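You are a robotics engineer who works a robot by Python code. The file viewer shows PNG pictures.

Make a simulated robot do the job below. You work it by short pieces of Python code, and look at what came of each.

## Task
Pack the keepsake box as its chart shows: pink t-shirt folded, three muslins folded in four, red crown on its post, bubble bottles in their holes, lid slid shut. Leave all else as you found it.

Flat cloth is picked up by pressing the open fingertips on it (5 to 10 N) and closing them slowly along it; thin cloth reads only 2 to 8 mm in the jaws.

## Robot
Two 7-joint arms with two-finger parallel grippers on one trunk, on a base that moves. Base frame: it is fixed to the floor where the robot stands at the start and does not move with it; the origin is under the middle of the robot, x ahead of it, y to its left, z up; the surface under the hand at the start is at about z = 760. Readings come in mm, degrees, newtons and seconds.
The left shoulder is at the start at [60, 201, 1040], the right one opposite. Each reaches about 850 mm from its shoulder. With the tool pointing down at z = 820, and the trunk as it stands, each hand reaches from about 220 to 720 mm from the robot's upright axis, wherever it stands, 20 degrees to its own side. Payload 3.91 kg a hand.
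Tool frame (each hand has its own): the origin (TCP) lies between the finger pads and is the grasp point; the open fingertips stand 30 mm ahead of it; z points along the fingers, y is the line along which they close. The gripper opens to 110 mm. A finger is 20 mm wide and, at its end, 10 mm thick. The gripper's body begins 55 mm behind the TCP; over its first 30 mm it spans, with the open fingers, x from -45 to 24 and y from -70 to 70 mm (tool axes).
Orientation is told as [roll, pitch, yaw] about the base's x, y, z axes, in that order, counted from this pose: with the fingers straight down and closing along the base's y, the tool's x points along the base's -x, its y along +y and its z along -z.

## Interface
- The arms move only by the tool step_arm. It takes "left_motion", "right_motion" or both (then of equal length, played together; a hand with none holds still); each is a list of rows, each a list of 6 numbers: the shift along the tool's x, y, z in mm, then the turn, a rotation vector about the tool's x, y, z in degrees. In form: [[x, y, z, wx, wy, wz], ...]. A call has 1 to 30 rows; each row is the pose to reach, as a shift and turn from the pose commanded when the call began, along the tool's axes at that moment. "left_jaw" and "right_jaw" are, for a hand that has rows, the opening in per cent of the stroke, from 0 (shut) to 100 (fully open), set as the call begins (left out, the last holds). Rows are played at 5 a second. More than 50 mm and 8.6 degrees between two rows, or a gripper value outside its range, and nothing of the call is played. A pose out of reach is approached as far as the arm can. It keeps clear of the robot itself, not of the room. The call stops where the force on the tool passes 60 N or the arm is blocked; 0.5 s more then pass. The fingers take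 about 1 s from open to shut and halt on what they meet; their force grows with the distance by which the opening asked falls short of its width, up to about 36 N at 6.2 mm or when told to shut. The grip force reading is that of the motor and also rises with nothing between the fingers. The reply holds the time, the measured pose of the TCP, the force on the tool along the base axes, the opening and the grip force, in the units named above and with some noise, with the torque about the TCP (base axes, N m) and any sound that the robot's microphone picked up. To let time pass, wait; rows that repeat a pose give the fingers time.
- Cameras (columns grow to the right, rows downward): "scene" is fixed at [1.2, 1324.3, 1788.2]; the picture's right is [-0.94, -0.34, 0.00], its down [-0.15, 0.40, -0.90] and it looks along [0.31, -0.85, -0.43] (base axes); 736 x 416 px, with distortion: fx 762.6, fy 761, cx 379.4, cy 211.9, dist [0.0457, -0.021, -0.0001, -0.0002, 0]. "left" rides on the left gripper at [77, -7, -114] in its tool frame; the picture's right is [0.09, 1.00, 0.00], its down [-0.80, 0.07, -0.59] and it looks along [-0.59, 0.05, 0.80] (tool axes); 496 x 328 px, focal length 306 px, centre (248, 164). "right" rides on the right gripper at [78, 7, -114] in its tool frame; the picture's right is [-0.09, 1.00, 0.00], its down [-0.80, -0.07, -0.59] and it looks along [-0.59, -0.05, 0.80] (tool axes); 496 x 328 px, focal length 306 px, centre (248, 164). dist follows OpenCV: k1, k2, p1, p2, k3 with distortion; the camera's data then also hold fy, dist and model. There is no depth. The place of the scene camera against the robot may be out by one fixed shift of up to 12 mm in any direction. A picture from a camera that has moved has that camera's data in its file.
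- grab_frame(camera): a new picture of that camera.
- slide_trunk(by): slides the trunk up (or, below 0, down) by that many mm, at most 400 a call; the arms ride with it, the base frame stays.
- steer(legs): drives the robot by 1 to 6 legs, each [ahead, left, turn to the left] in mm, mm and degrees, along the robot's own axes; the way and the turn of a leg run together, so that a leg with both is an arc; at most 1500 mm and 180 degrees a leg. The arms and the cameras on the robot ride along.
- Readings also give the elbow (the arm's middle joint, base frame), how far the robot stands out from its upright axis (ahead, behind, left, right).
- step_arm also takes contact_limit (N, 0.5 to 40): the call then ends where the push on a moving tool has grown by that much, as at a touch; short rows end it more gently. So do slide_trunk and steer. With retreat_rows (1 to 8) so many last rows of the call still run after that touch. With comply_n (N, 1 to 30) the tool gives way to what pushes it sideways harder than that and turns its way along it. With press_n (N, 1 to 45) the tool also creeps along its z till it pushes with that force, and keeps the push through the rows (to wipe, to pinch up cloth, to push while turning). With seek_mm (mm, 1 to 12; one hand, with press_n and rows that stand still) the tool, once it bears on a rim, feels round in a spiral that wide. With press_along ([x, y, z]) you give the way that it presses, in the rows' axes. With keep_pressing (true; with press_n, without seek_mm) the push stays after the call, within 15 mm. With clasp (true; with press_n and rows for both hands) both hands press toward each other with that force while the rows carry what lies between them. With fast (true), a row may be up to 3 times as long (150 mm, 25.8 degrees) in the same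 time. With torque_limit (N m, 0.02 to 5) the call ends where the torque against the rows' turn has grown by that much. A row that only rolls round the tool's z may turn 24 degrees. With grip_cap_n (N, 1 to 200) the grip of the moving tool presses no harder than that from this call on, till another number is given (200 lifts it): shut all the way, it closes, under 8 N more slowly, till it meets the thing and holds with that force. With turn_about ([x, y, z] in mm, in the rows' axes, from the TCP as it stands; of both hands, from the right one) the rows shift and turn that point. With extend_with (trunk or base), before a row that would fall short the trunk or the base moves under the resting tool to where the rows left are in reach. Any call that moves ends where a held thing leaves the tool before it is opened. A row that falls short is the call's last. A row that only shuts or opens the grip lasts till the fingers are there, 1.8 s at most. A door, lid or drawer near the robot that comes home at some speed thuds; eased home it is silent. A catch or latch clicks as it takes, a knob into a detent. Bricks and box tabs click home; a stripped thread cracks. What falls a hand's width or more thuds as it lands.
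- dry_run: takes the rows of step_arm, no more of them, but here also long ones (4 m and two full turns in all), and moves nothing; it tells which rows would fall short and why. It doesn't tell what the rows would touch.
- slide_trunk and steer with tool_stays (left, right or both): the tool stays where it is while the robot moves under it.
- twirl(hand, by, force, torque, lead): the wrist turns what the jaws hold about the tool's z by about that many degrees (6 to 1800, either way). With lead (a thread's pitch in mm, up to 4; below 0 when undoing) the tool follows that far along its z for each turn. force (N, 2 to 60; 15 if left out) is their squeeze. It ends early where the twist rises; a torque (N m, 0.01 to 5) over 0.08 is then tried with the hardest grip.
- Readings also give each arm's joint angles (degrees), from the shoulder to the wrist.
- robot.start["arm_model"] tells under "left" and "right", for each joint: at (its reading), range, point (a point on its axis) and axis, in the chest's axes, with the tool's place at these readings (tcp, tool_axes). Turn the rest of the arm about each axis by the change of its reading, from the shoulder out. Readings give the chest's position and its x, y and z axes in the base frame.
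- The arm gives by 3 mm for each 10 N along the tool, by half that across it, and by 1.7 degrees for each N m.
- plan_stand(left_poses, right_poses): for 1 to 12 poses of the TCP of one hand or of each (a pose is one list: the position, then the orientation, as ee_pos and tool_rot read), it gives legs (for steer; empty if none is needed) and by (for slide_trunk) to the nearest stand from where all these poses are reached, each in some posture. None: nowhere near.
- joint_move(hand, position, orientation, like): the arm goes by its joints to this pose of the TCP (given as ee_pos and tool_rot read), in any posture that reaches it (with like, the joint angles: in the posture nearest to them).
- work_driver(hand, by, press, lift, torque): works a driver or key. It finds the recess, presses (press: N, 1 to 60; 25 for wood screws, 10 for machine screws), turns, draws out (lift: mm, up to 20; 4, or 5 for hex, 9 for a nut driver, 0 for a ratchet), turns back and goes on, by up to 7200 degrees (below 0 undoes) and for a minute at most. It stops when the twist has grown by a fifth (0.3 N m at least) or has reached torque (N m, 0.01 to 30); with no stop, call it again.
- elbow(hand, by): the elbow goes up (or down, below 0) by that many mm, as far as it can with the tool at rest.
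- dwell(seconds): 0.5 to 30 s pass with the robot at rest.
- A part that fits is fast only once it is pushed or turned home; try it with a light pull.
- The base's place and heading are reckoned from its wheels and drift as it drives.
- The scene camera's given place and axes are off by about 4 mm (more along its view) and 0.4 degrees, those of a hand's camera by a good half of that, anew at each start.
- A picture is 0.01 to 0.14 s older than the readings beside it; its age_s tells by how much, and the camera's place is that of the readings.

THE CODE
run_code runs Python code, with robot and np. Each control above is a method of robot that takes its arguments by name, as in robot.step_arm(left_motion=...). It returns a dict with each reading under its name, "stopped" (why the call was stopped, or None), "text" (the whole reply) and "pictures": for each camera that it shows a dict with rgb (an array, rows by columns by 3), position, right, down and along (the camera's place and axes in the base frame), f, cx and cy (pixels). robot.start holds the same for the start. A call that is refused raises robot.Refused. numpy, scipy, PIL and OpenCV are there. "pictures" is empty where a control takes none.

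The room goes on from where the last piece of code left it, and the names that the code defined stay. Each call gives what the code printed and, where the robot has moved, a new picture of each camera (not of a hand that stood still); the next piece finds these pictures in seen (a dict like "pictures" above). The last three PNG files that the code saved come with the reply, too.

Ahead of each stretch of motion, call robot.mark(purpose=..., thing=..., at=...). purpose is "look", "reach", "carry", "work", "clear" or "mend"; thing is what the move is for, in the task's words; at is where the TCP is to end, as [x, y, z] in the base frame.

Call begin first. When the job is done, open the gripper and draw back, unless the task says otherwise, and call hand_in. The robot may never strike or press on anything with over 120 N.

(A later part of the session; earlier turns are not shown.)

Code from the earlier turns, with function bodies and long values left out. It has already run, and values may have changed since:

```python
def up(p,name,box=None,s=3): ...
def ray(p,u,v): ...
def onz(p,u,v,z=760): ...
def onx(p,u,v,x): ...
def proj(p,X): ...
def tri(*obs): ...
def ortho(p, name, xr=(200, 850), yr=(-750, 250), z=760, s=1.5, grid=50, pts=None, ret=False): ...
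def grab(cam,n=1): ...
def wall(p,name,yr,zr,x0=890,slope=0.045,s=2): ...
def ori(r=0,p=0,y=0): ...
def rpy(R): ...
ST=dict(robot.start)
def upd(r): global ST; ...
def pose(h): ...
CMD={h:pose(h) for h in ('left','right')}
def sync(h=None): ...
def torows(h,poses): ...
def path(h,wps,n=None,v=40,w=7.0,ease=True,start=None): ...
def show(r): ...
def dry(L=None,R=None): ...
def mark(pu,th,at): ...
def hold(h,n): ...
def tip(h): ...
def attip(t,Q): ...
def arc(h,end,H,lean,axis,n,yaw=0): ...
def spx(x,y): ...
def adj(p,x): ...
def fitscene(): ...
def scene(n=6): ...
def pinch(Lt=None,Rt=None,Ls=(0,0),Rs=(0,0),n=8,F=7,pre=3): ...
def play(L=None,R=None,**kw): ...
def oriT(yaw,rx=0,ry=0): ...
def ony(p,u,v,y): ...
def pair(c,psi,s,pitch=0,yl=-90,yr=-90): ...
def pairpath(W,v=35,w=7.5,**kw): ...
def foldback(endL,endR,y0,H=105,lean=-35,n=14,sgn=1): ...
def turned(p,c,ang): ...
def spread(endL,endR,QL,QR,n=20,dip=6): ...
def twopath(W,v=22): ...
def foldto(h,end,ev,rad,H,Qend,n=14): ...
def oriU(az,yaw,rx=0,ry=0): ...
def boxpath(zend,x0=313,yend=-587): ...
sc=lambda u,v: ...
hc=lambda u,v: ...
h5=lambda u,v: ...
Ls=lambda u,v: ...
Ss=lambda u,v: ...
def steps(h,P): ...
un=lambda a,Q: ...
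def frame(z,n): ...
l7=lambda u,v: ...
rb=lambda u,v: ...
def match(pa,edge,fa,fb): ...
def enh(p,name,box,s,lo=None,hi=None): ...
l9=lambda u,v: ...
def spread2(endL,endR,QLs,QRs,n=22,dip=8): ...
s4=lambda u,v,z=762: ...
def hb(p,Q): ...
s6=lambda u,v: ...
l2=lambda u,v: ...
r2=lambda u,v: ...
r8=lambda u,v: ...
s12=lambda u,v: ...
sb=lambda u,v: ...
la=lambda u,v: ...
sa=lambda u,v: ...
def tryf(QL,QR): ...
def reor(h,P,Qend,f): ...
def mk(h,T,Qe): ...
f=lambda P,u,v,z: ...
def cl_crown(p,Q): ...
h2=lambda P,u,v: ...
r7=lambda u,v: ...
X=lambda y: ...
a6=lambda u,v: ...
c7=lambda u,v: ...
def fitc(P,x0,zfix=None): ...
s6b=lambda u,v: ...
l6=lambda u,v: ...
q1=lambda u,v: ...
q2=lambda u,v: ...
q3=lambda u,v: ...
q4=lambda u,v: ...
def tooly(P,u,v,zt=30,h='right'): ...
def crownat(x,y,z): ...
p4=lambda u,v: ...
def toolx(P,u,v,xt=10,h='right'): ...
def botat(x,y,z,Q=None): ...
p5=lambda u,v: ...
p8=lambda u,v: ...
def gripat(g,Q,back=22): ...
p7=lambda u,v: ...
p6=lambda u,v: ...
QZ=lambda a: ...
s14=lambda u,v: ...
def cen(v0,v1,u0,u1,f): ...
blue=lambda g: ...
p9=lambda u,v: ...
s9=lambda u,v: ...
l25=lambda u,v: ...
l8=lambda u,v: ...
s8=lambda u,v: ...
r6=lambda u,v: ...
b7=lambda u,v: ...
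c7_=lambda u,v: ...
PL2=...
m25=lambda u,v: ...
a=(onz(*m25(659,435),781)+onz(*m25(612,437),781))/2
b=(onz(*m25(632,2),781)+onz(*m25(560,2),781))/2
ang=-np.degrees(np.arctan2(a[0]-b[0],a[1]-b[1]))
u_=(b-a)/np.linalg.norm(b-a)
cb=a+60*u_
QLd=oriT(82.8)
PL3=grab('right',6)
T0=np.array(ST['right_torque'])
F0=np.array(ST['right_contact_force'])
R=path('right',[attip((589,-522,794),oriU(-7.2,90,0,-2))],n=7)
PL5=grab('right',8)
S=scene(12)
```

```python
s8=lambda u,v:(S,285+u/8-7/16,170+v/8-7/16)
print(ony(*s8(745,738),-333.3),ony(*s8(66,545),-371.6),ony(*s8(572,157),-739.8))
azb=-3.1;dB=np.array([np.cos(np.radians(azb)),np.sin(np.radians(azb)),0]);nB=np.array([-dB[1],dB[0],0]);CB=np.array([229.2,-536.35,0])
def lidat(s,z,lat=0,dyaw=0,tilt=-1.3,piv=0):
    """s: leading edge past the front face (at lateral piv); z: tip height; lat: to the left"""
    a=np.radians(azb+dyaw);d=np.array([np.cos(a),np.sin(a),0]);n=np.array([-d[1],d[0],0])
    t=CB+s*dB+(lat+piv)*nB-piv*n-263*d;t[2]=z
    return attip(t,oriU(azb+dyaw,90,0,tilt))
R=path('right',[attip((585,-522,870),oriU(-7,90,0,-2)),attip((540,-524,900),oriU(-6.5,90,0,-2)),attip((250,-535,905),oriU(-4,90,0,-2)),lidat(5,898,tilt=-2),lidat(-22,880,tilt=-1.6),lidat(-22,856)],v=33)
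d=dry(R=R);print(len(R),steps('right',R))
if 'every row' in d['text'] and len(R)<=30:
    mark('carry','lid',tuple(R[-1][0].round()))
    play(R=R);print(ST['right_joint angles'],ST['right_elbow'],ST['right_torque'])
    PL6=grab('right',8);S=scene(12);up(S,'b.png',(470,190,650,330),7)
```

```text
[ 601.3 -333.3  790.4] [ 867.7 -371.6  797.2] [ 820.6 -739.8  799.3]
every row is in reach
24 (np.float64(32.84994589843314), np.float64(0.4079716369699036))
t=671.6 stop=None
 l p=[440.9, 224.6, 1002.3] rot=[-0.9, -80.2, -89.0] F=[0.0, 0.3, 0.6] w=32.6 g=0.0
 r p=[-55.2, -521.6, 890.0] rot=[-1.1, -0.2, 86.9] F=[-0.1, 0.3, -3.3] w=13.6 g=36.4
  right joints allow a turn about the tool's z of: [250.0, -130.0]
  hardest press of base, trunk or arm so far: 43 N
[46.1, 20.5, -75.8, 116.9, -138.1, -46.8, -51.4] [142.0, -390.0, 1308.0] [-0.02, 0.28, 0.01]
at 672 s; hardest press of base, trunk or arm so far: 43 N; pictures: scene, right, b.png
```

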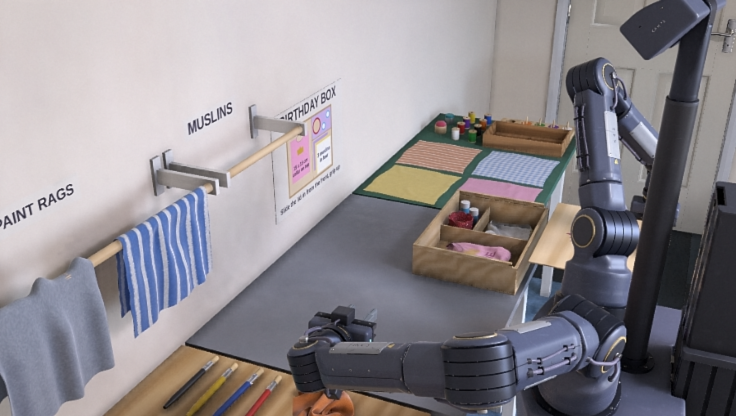

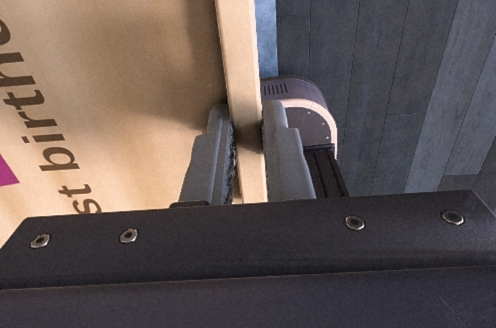

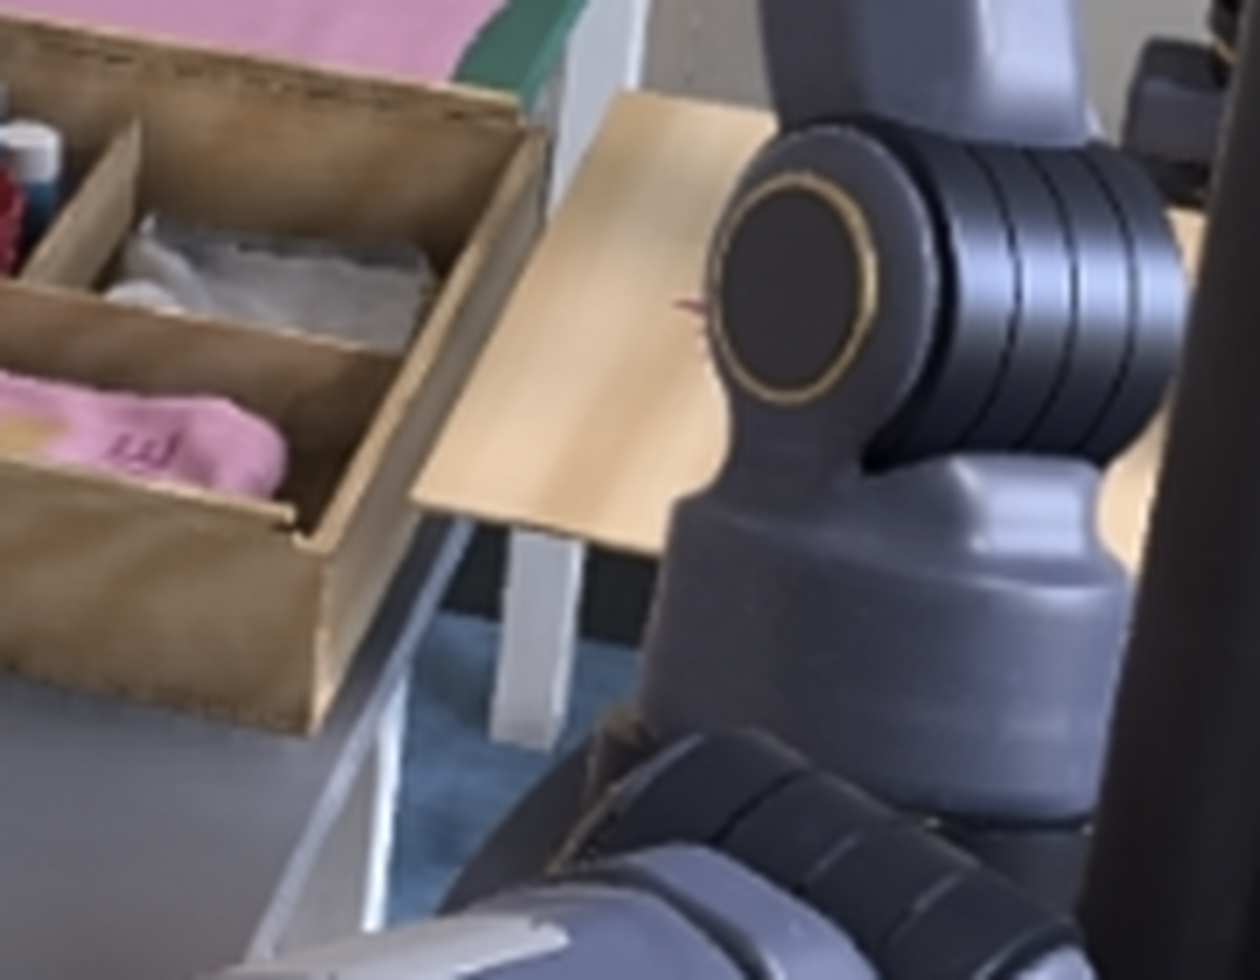

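```python
QS=oriU(-93,0,0,-12)
L=path('left',[attip((385,-80,965),oriU(-91,0,0,-45)),attip((312,-305,895),oriU(-93,0,0,-16)),attip((303,-340,868),QS)],v=36)
d=dry(L=L);print(len(L),steps('left',L))
R=path('right',[lidat(-10,849)],n=5)
R=hold('right',len(L)-5)+R
d2=dry(R=R)
if 'every row' in d['text'] and 'every row' in d2['text']:
    mark('reach','box',tuple(L[-1][0].round()))
    play(L=L,R=R,lj=0,grip_cap_n=200);print(ST['left_elbow'],ST['right_elbow'],ST['right_torque'],tip('right'))
    PK1=grab('left',8);up(PK1,'a.png',s=2.5);S=scene(12);up(S,'b.png',(470,190,650,330),7)
```

```text
every row is in reach
18 (np.float64(35.22575924540556), np.float64(4.169271978226828))
every row is in reach
t=675.8 stop=None
 l p=[303.7, -339.5, 895.5] rot=[-0.3, -12.1, -92.7] F=[0.1, -0.4, 0.2] w=0.0 g=27.9
 r p=[-43.8, -523.1, 882.6] rot=[-1.1, -0.2, 86.8] F=[-0.2, 0.4, -3.4] w=13.6 g=35.8
  left joints allow a turn about the tool's z of: [310.0, -50.0]
  right joints allow a turn about the tool's z of: [250.0, -140.0]
  hardest press of base, trunk or arm so far: 43 N
[133.0, -80.0, 1213.0] [147.0, -390.0, 1308.0] [-0.03, 0.28, 0.01] [ -43.4 -521.6  849. ]
at 676 s; hardest press of base, trunk or arm so far: 43 N; pictures: scene, right, left, a.png, b.png
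```

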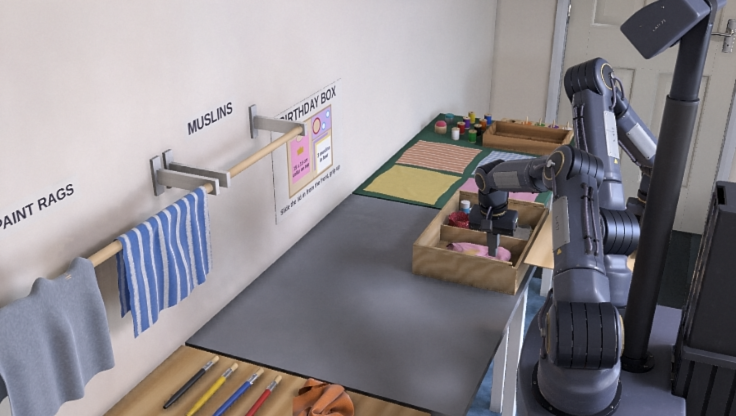

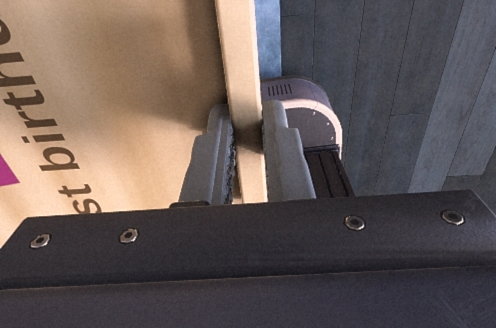

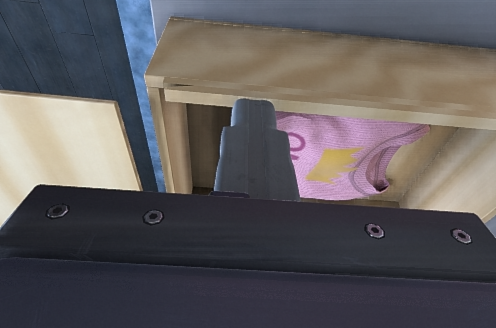

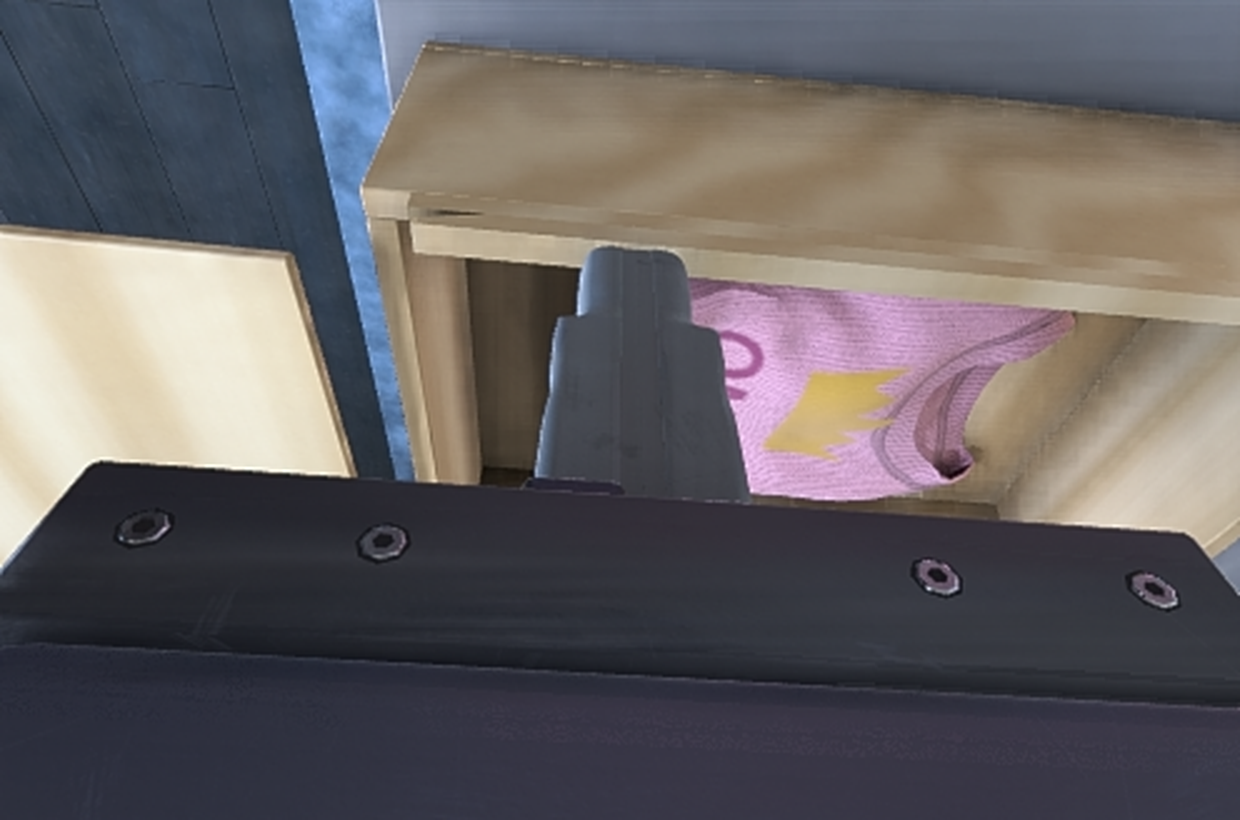

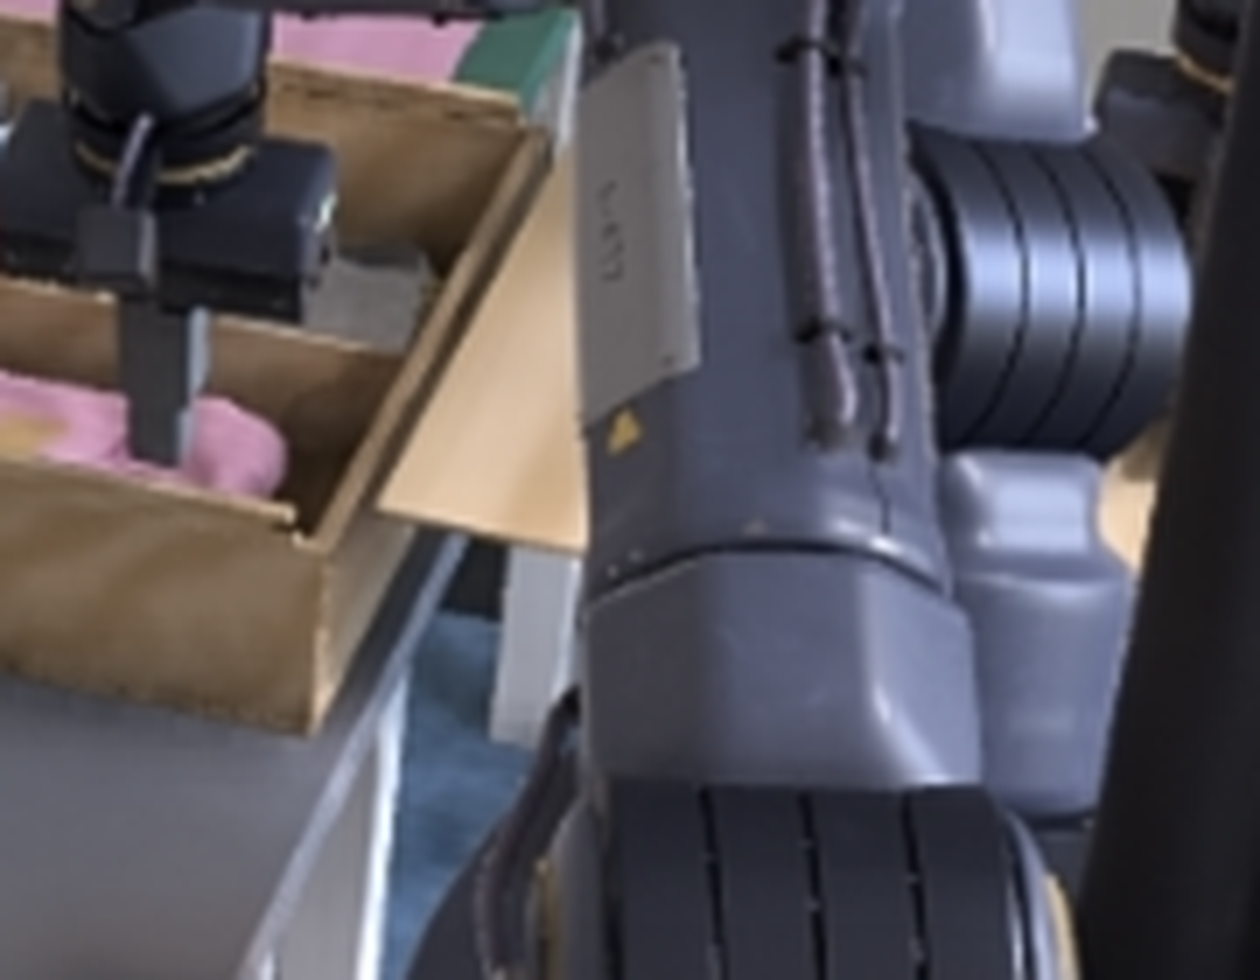

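```python
up(PK1,'a.png',(95,60,205,125),10);up(S,'b.png',(500,250,545,280),24)
k10=lambda u,v:(PK1,95+u/10-.45,60+v/10-.45)
print(PK1['position'])
```

```text
[ 301.9 -239.4  990.5]
at 676 s; hardest press of base, trunk or arm so far: 43 N; pictures: a.png, b.png
```

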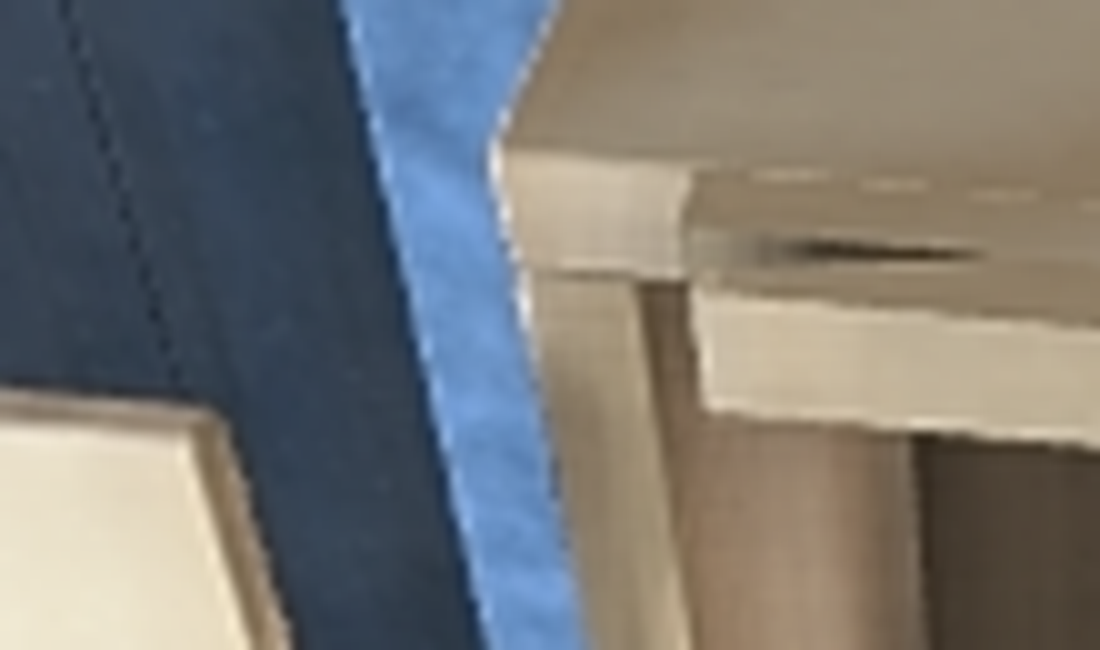

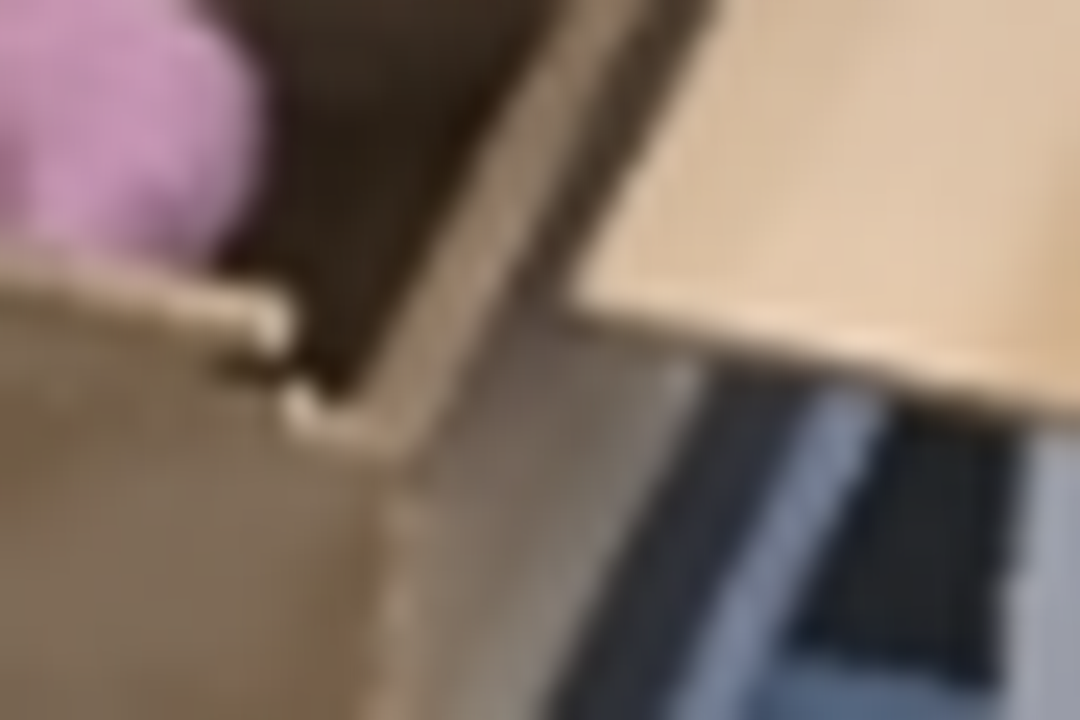

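```python
s24=lambda u,v:(S,500+u/24-23/48,250+v/24-23/48)
A,_=tri(k10(185,430),s24(560,310));B,_2=tri(k10(497,148),s24(402,462));print('lid top corner',A,_,'ledge corner',B,_2)
D=A-B;print('ahead',D@dB,'left',D@nB,'up',D[2])
print('lid lower corner',ony(*k10(215,405),A[1]))
print('box foot',onz(PK1,170.5,17,760),onz(PK1,496,49,760))
zl=B[2]
print('ledge line',onz(*k10(497,148),zl),onz(PK1,165.5,192,zl),'wall inner',onz(*k10(525,268),zl),'strip foot',onz(*k10(695,170),zl))
zt=A[2]
e1=[onz(*k10(185,430),zt),onz(PK1,0,93,zt),onz(PK1,139,190,zt)];print('lid edges',e1,np.degrees(np.arctan2((e1[0]-e1[1])[1],(e1[0]-e1[1])[0])),-np.degrees(np.arctan2((e1[0]-e1[2])[0],(e1[0]-e1[2])[1])))
g=onz(PK1,496,49,760)-onz(PK1,170.5,17,760);print('box side angle',np.degrees(np.arctan2(g[1],g[0])))
print(pose('right')[0],CMD['right'][0],rpy(pose('right')[1]))
```

```text
lid top corner [ 224.3 -351.   850. ] [1.2, 1.2] ledge corner [ 238.8 -343.1  832.9] [2.1, 2.1]
ahead -14.087831541056753 left -8.693317815731927 up 17.08983373908586
lid lower corner [ 225.6 -351.   846.1]
box foot [ 242.6 -339.   760. ] [ 494.7 -351.7  760. ]
ledge line [ 240.8 -341.5  832.9] [ 234.  -458.7  832.9] wall inner [ 240.7 -349.8  832.9] strip foot [ 252.3 -342.4  832.9]
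lid edges [array([ 225.4, -349.9,  850. ]), array([ 163.1, -346.7,  850. ]), array([ 221. , -433.7,  850. ])] -2.93331927472661 -3.017680950643502
box side angle -2.881151415427737
[ -43.8 -523.1  882.6] [ -44.1 -521.5  879. ] [-1.1 -0.2 86.8]
at 676 s; hardest press of base, trunk or arm so far: 43 N; pictures: none, as the robot has not moved
```

```python
pm,Qm=pose('right');errR=pm-CMD['right'][0];print(errR)
def lidrel(ahead,left,tipz,dyaw,tilt):
    """left leading corner moved from where it was measured; tipz as measured"""
    c=C0+ahead*dB+left*nB
    a=np.radians(azb+dyaw);d=np.array([np.cos(a),np.sin(a),0]);n=np.array([-d[1],d[0],0])
    t=c-263*d-188.4*n;t[2]=tipz-errR[2]
    return attip(t,oriU(azb+dyaw,90,0,tilt))
C0=tip('right')+263*dB+188.4*nB
R=path('right',[lidrel(21.5,3.5,847.5,-0.9,-0.9),lidrel(21.5,3.5,843.5,-0.9,-0.3)],n=8,ease=False)
d=dry(R=R)
mark('work','lid',(236,-536,873))
r=play(R=R,contact_limit=3);print(ST['right_torque'],pose('right')[0]-CMD['right'][0])
PK2=grab('left',8);up(PK2,'a.png',(115,60,205,125),12);S=scene(12);up(S,'b.png',(490,195,560,285),11)
```

```text
[ 0.3 -1.6  3.6]
every row is in reach
t=677.8 stop=None
 l p=[303.9, -339.5, 895.4] rot=[-0.3, -12.1, -92.7] F=[0.1, -0.3, 0.5] w=0.0 g=28.5
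 r p=[-24.2, -516.2, 873.0] rot=[-0.4, -0.1, 86.0] F=[0.0, 0.2, -2.8] w=13.6 g=36.1
  right joints allow a turn about the tool's z of: [240.0, -140.0]
  hardest press of base, trunk or arm so far: 43 N
[-0.12, 0.14, 0.02] [ 0.4 -1.3  3.1]
at 678 s; hardest press of base, trunk or arm so far: 43 N; pictures: scene, right, a.png, b.png
```

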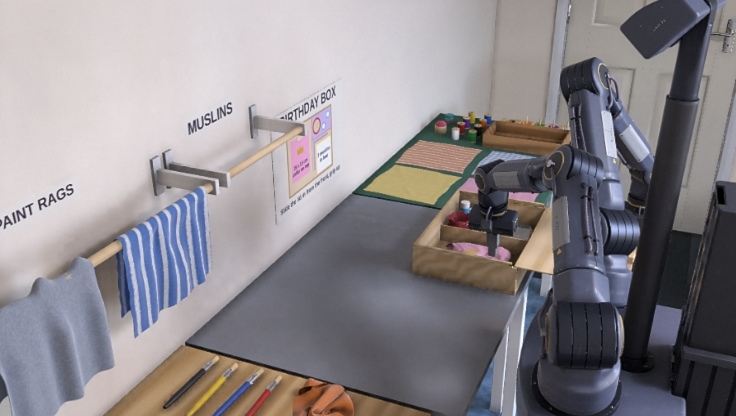

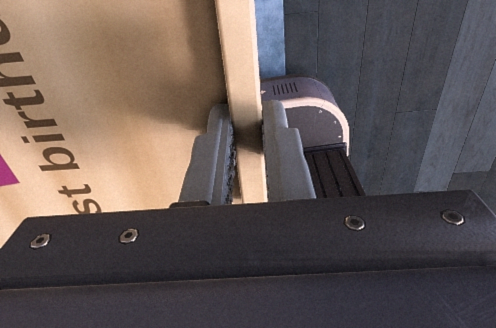

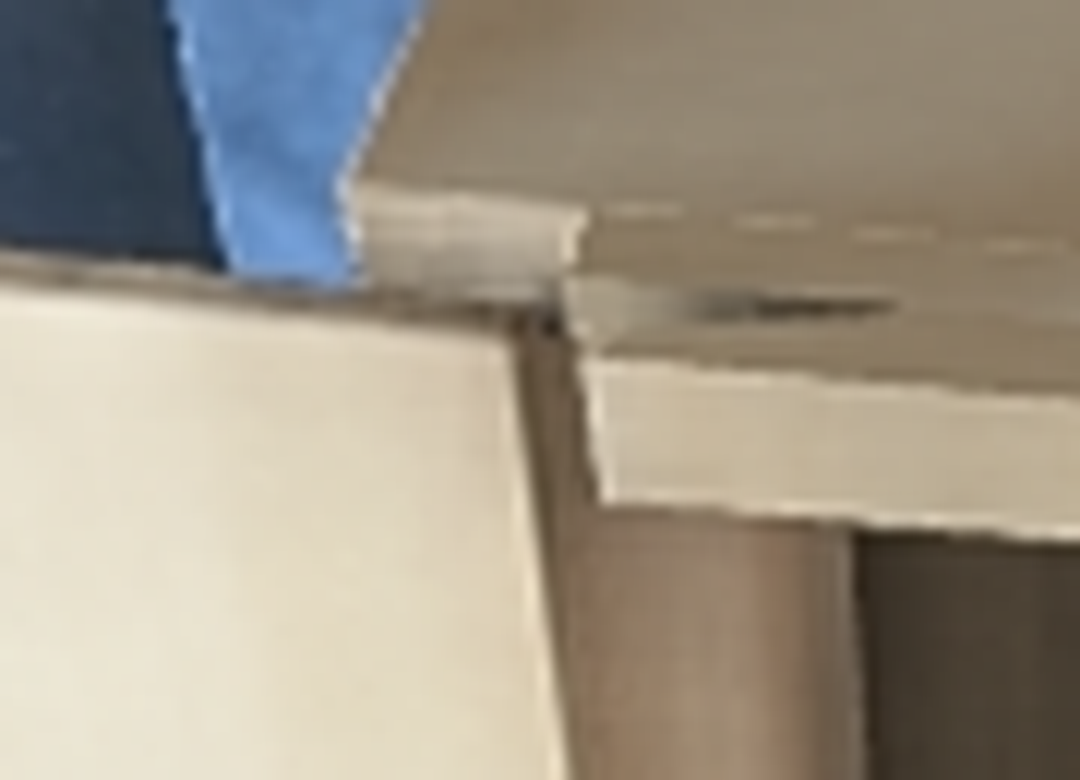

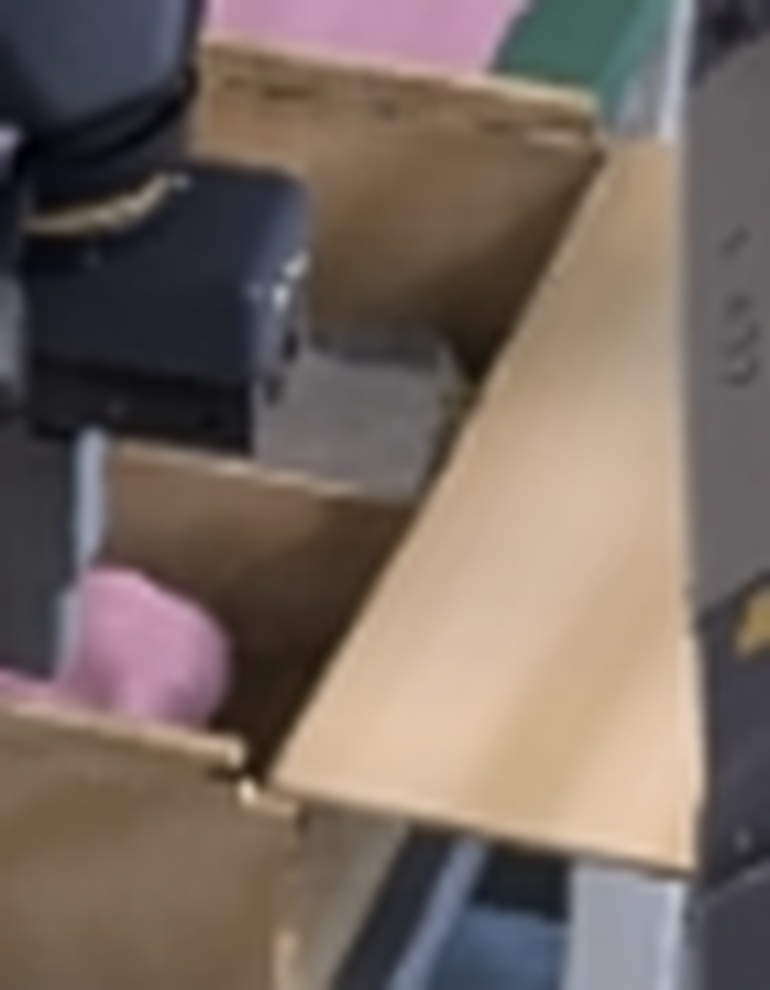

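```python
def lidrel(ahead,left,tipz,dyaw,tilt,roll=0):
    c=C0+ahead*dB+left*nB
    a=np.radians(azb+dyaw);d=np.array([np.cos(a),np.sin(a),0]);n=np.array([-d[1],d[0],0])
    t=c-263*d-188.4*n;t[2]=tipz-errR[2]
    return attip(t,oriU(azb+dyaw,90,roll,tilt))
r=play(R=path('right',[lidrel(21.5,3.5,842.8,-0.9,-0.1,-0.5)],n=3)+[lidrel(21.5,3.5,842.8,-0.9,-0.1,-0.5)]);print(ST['right_torque'],pose('right')[0]-CMD['right'][0])
PK3=grab('left',8);up(PK3,'a.png',(115,60,205,125),12)
```

```text
t=678.6 stop=None
 l p=[303.9, -339.4, 895.4] rot=[-0.3, -12.1, -92.7] F=[0.3, -0.2, 0.3] w=0.0 g=28.1
 r p=[-23.6, -516.1, 873.1] rot=[-0.1, 0.0, 86.0] F=[0.0, -0.1, -1.7] w=13.6 g=35.7
  right joints allow a turn about the tool's z of: [240.0, -140.0]
  hardest press of base, trunk or arm so far: 43 N
[0.09, -0.15, -0.03] [ 0.9 -1.4  3.9]
at 679 s; hardest press of base, trunk or arm so far: 43 N; pictures: scene, a.png
```

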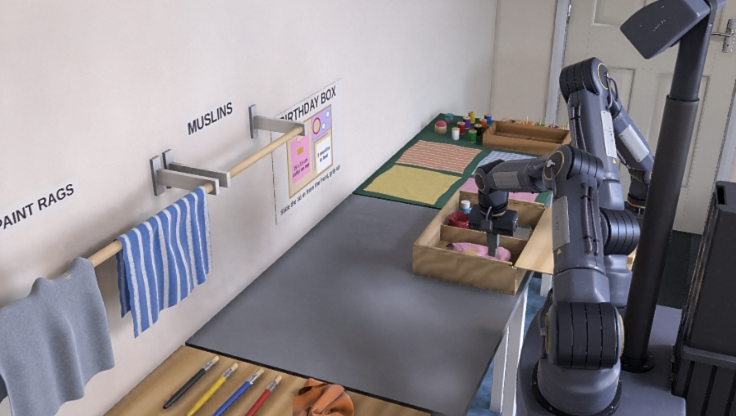

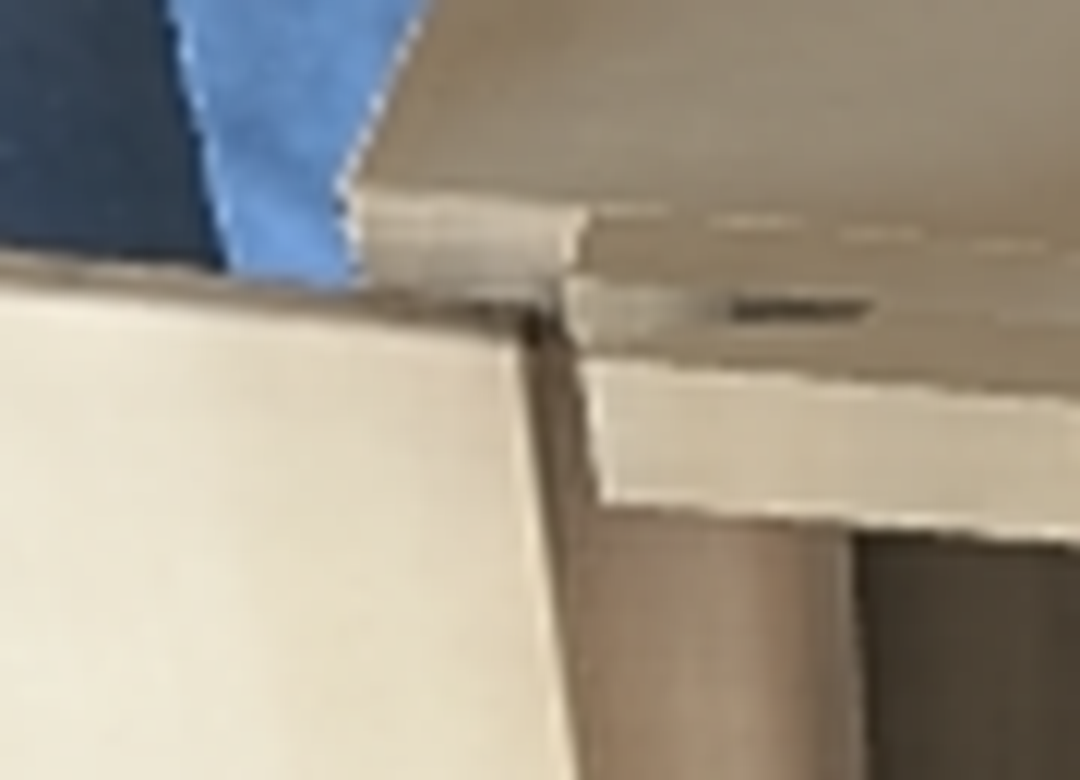

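```python
P=lidrel(21.5,5.6,842.8,-0.9,-0.4,-0.3)
r=play(R=path('right',[P],n=3)+[P]);print(ST['right_torque'],pose('right')[0]-CMD['right'][0])
PK4=grab('left',8);up(PK4,'a.png',(115,60,205,125),12)
```

```text
t=680.1 stop=None
 l p=[303.9, -339.4, 895.4] rot=[-0.3, -12.1, -92.7] F=[0.2, 0.0, 0.3] w=0.0 g=27.9
 r p=[-24.1, -513.5, 872.8] rot=[-0.1, 0.0, 85.9] F=[0.0, -0.1, -2.2] w=13.6 g=36.0
  right joints allow a turn about the tool's z of: [240.0, -140.0]
  hardest press of base, trunk or arm so far: 43 N
[-0.01, -0.02, -0.05] [ 0.4 -0.8  3.6]
at 680 s; hardest press of base, trunk or arm so far: 43 N; pictures: scene, a.png
```

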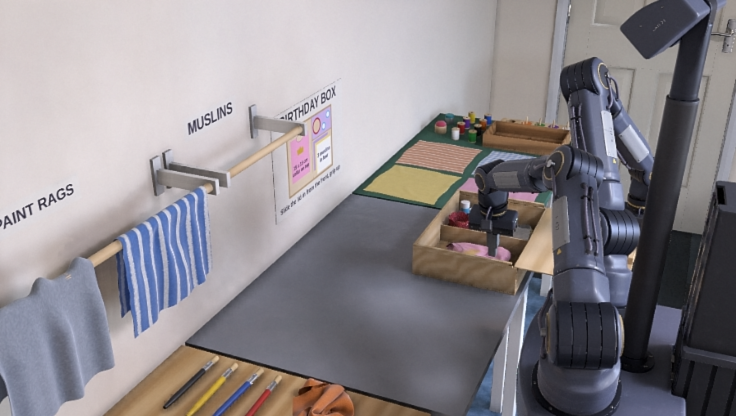

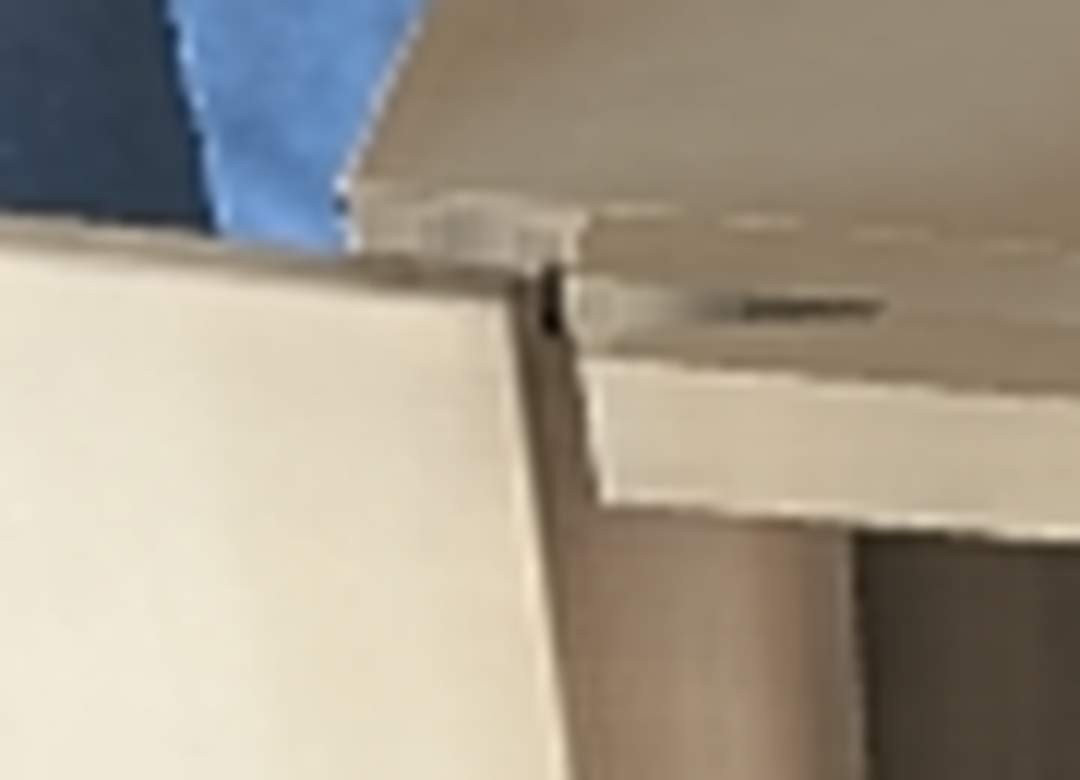

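```python
R=path('right',[lidrel(23,4.7,842.8,-0.9,-0.45,-0.3),lidrel(28,4.7,842.8,-0.9,-0.45,-0.3),lidrel(30,5.6,842.8,-0.8,-0.45,-0.3),lidrel(40,5.6,842.8,-0.5,-0.45,-0.3),lidrel(56,5.1,842.8,-0.1,-0.45,-0.3)],n=14,ease=False)
r=play(R=R,contact_limit=2.5);print(ST['right_torque'],pose('right')[0]-CMD['right'][0])
PK5=grab('left',8);up(PK5,'a.png',(115,60,265,135),8);S=scene(12);up(S,'b.png',(490,195,560,285),11)
```

```text
t=683.3 stop=None
 l p=[303.9, -339.4, 895.4] rot=[-0.3, -12.1, -92.7] F=[0.3, -0.4, 0.3] w=0.0 g=28.0
 r p=[12.4, -519.4, 872.7] rot=[0.0, 0.0, 86.8] F=[-0.7, -0.4, -2.1] w=13.6 g=35.6
  right joints allow a turn about the tool's z of: [240.0, -150.0]
  hardest press of base, trunk or arm so far: 43 N
[-0.08, -0.05, -0.08] [ 0.1 -0.5  3.5]
at 683 s; hardest press of base, trunk or arm so far: 43 N; pictures: scene, right, a.png, b.png
```

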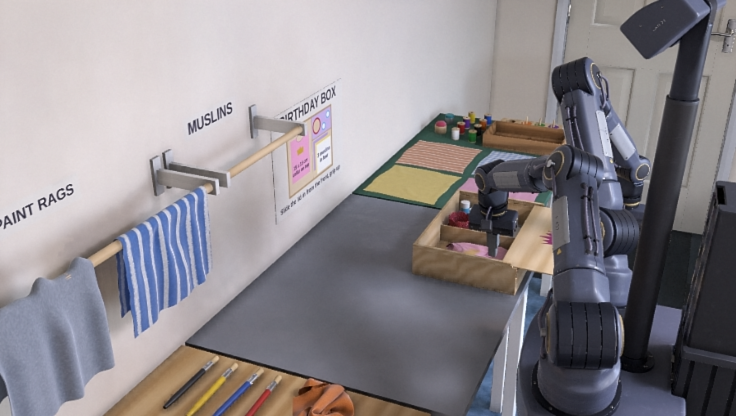

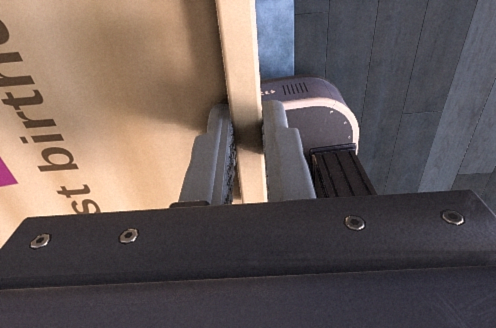

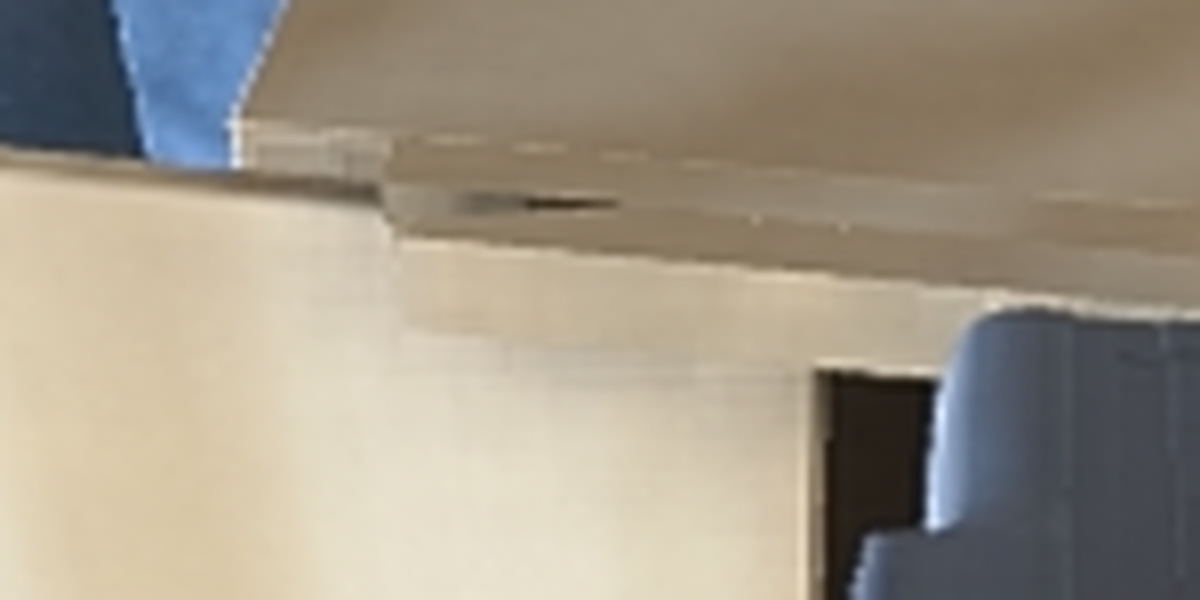

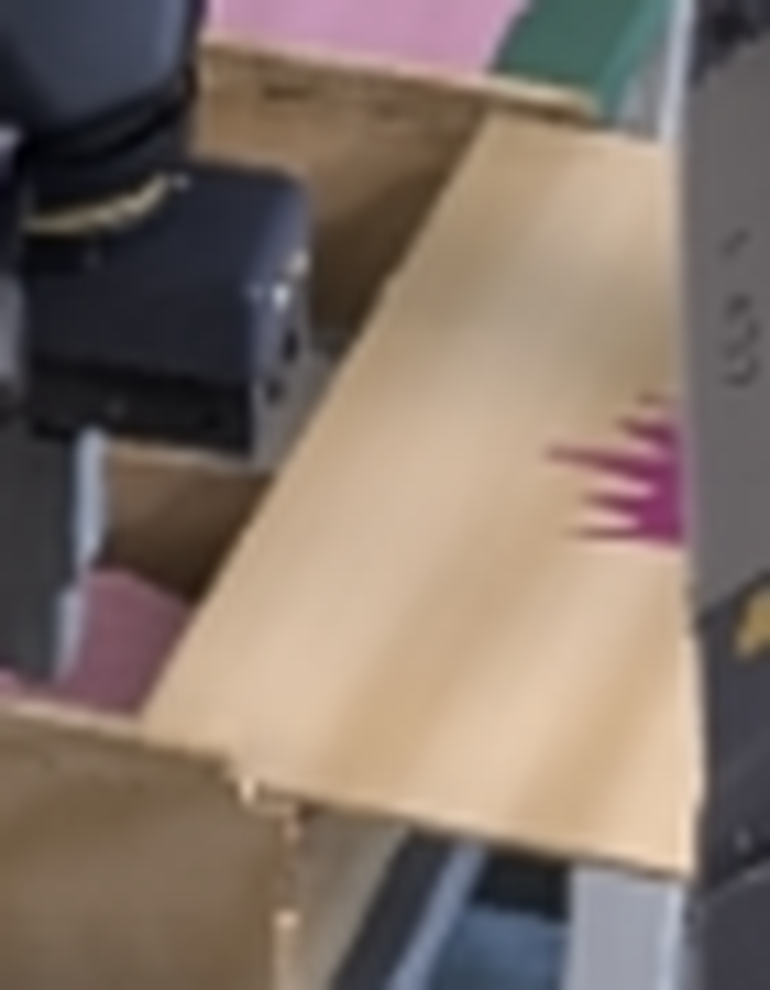

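```python
R=path('right',[lidrel(282,5.0,842.8,0,-0.4,-0.3)],n=14)
d=dry(R=R);print(R[-1][0],ST['left_elbow'],ST['right_elbow'])
L=path('left',[attip((385,-352,866),oriU(-80,0,0,-20))],n=5)
d=dry(L=L)
print('lip by L cam',onz(PK5,115+600/8,60+255/8,851),onz(PK5,115+600/8,60+350/8,851),onz(PK5,480,119,851),onz(PK5,480,129,851))
```

```text
every row is in reach
[ 238.3 -531.7  869.2] [133.0, -80.0, 1213.0] [174.0, -370.0, 1311.0]
every row is in reach
lip by L cam [ 270.8 -339.4  851. ] [ 270.  -347.4  851. ] [ 436.8 -349.2  851. ] [ 441.3 -356.7  851. ]
at 683 s; hardest press of base, trunk or arm so far: 43 N; pictures: scene
```

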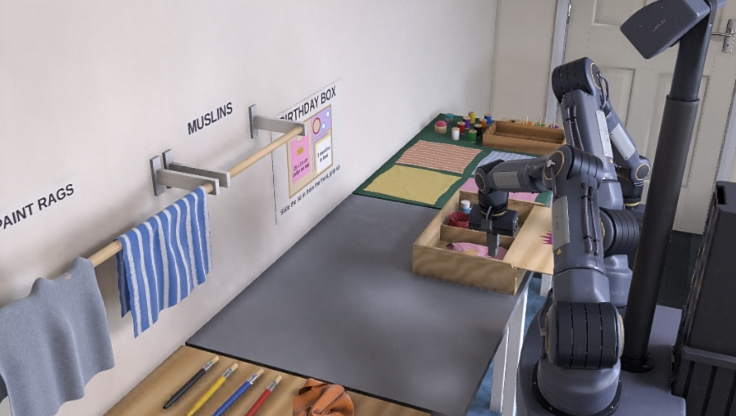

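```python
def seg(a,b,n=40): return np.linspace(a,b,n)
def armgap():
    pts={}
    for h,sh in (('left',(60,201,1040)),('right',(60,-201,1040))):
        p,Q=pose(h);w=p-Q.apply([0,0,205]);e=np.array(ST[h+'_elbow']);pts[h]=np.vstack([seg(np.array(sh,float),e),seg(e,w),seg(w,p)])
    return np.linalg.norm(pts['left'][:,None]-pts['right'][None],axis=2).min().round()
print(armgap())
R=path('right',[lidrel(135,5.0,842.8,0,-0.45,-0.25)],n=14,ease=False)
L=path('left',[attip((375,-349,864),oriU(-80,0,0,-15))],n=14)
d=dry(L=L,R=R)
if 'every row' in d['text']:
    r=play(L=L,R=R,contact_limit=3);print(ST['right_torque'],pose('right')[0]-CMD['right'][0],ST['left_elbow'],ST['right_elbow'],armgap())
    PK6=grab('left',6);up(PK6,'a.png',s=2)
```

```text
140.0
every row is in reach
t=685.0 stop=stopped in row 5 (right hand): the force on the tool changed by as much as was asked; the commanded pose now lies on the row's line, as far along as the tool got
 l p=[320.9, -339.8, 895.4] rot=[-0.1, -13.2, -89.4] F=[0.1, -0.2, 0.1] w=0.0 g=28.3
 r p=[33.2, -521.0, 873.1] rot=[0.1, 0.0, 86.9] F=[-0.5, 0.1, -2.3] w=13.6 g=35.7
  left joints allow a turn about the tool's z of: [310.0, -40.0]
  right joints allow a turn about the tool's z of: [230.0, -150.0]
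  hardest press of base, trunk or arm so far: 43 N
  stopped in row 5 (right hand): the force on the tool changed by as much as was asked; the commanded pose now lies on the row's line, as far along as the tool got
[-0.03, 0.05, -0.02] [0. 0. 0.] [141.0, -81.0, 1208.0] [185.0, -362.0, 1311.0] 143.0
at 685 s; hardest press of base, trunk or arm so far: 43 N; pictures: scene, right, left, a.png
```

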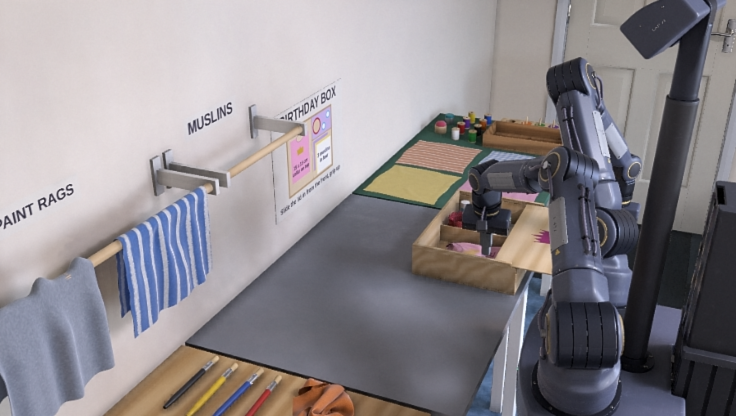

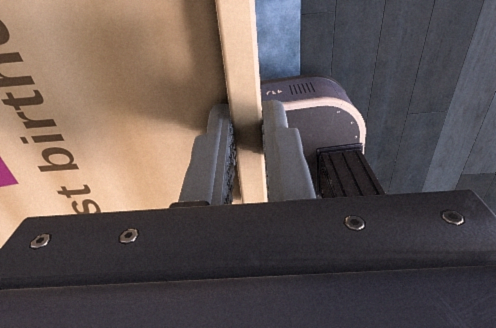

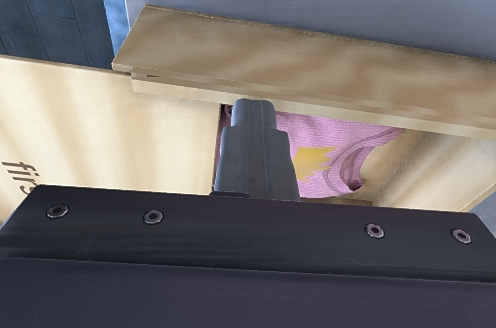

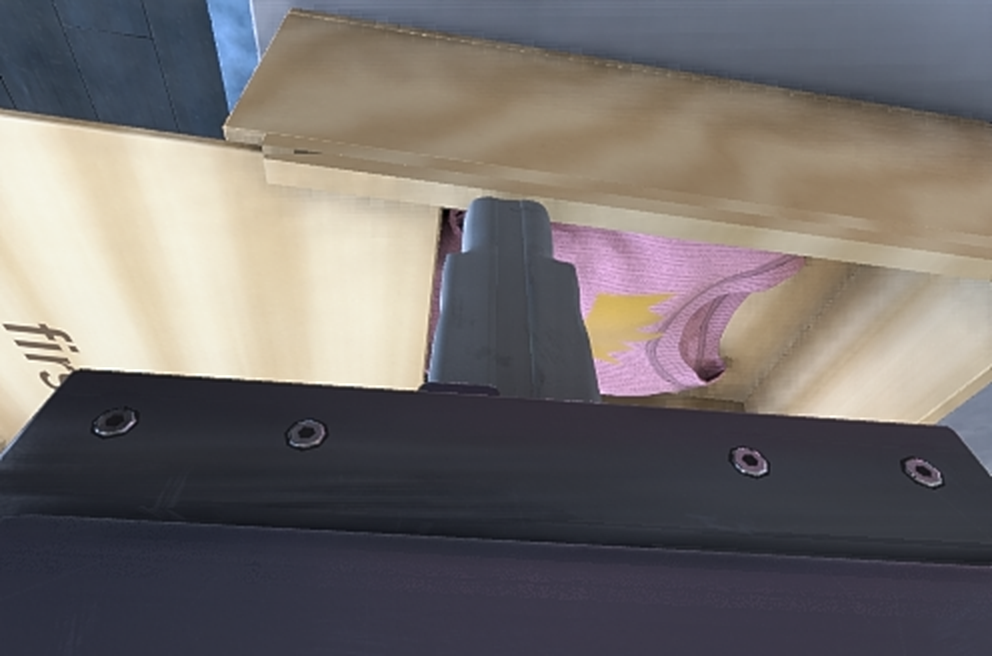

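```python
print('box foot',onz(*h2(PK6,292,10),760),'was [242.6 -339]')
QS=oriU(-75,0,0,-10)
L=path('left',[attip((380,-357,864),QS),attip((384,-359,856),QS)],n=7)
d=dry(L=L)
if 'every row' in d['text']:
    mark('work','box',tuple(L[-1][0].round()))
    play(L=L,quiet=True);print(ST['left_elbow'],armgap(),tip('left'))
    dn=[float(x) for x in QS.inv().apply([0,0,-1])]
    r=play(L=hold('left',6),press_n=18,press_along=dn,keep_pressing=True)
    print(tip('left'),pose('left')[0]+pose('left')[1].apply([0,0,30]),armgap())
    PK7=grab('left',6);up(PK7,'a.png',s=2)
```

```text
box foot [ 243.3 -338.4  760. ] was [242.6 -339]
every row is in reach
[178.0, -98.0, 1145.0] 161.0 [ 384. -359.  856.]
t=688.5 stop=None
 l p=[382.9, -353.8, 880.2] rot=[0.6, -9.7, -75.3] F=[0.1, 2.7, 17.4] w=0.0 g=28.0
 r p=[33.5, -520.7, 872.8] rot=[-0.1, 0.1, 86.9] F=[-0.8, 0.4, -1.4] w=13.6 g=36.5
  left_mean force: [0.14, 2.12, 13.46]
  left_still pressing with: 18
  right_mean force: [-0.43, 0.21, -1.83]
  left joints allow a turn about the tool's z of: [330.0, -20.0]
  hardest press of base, trunk or arm so far: 43 N
[ 384.5 -358.6  850.6] [ 384.5 -358.6  850.6] 161.0
at 689 s; hardest press of base, trunk or arm so far: 43 N; pictures: scene, left, a.png
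```

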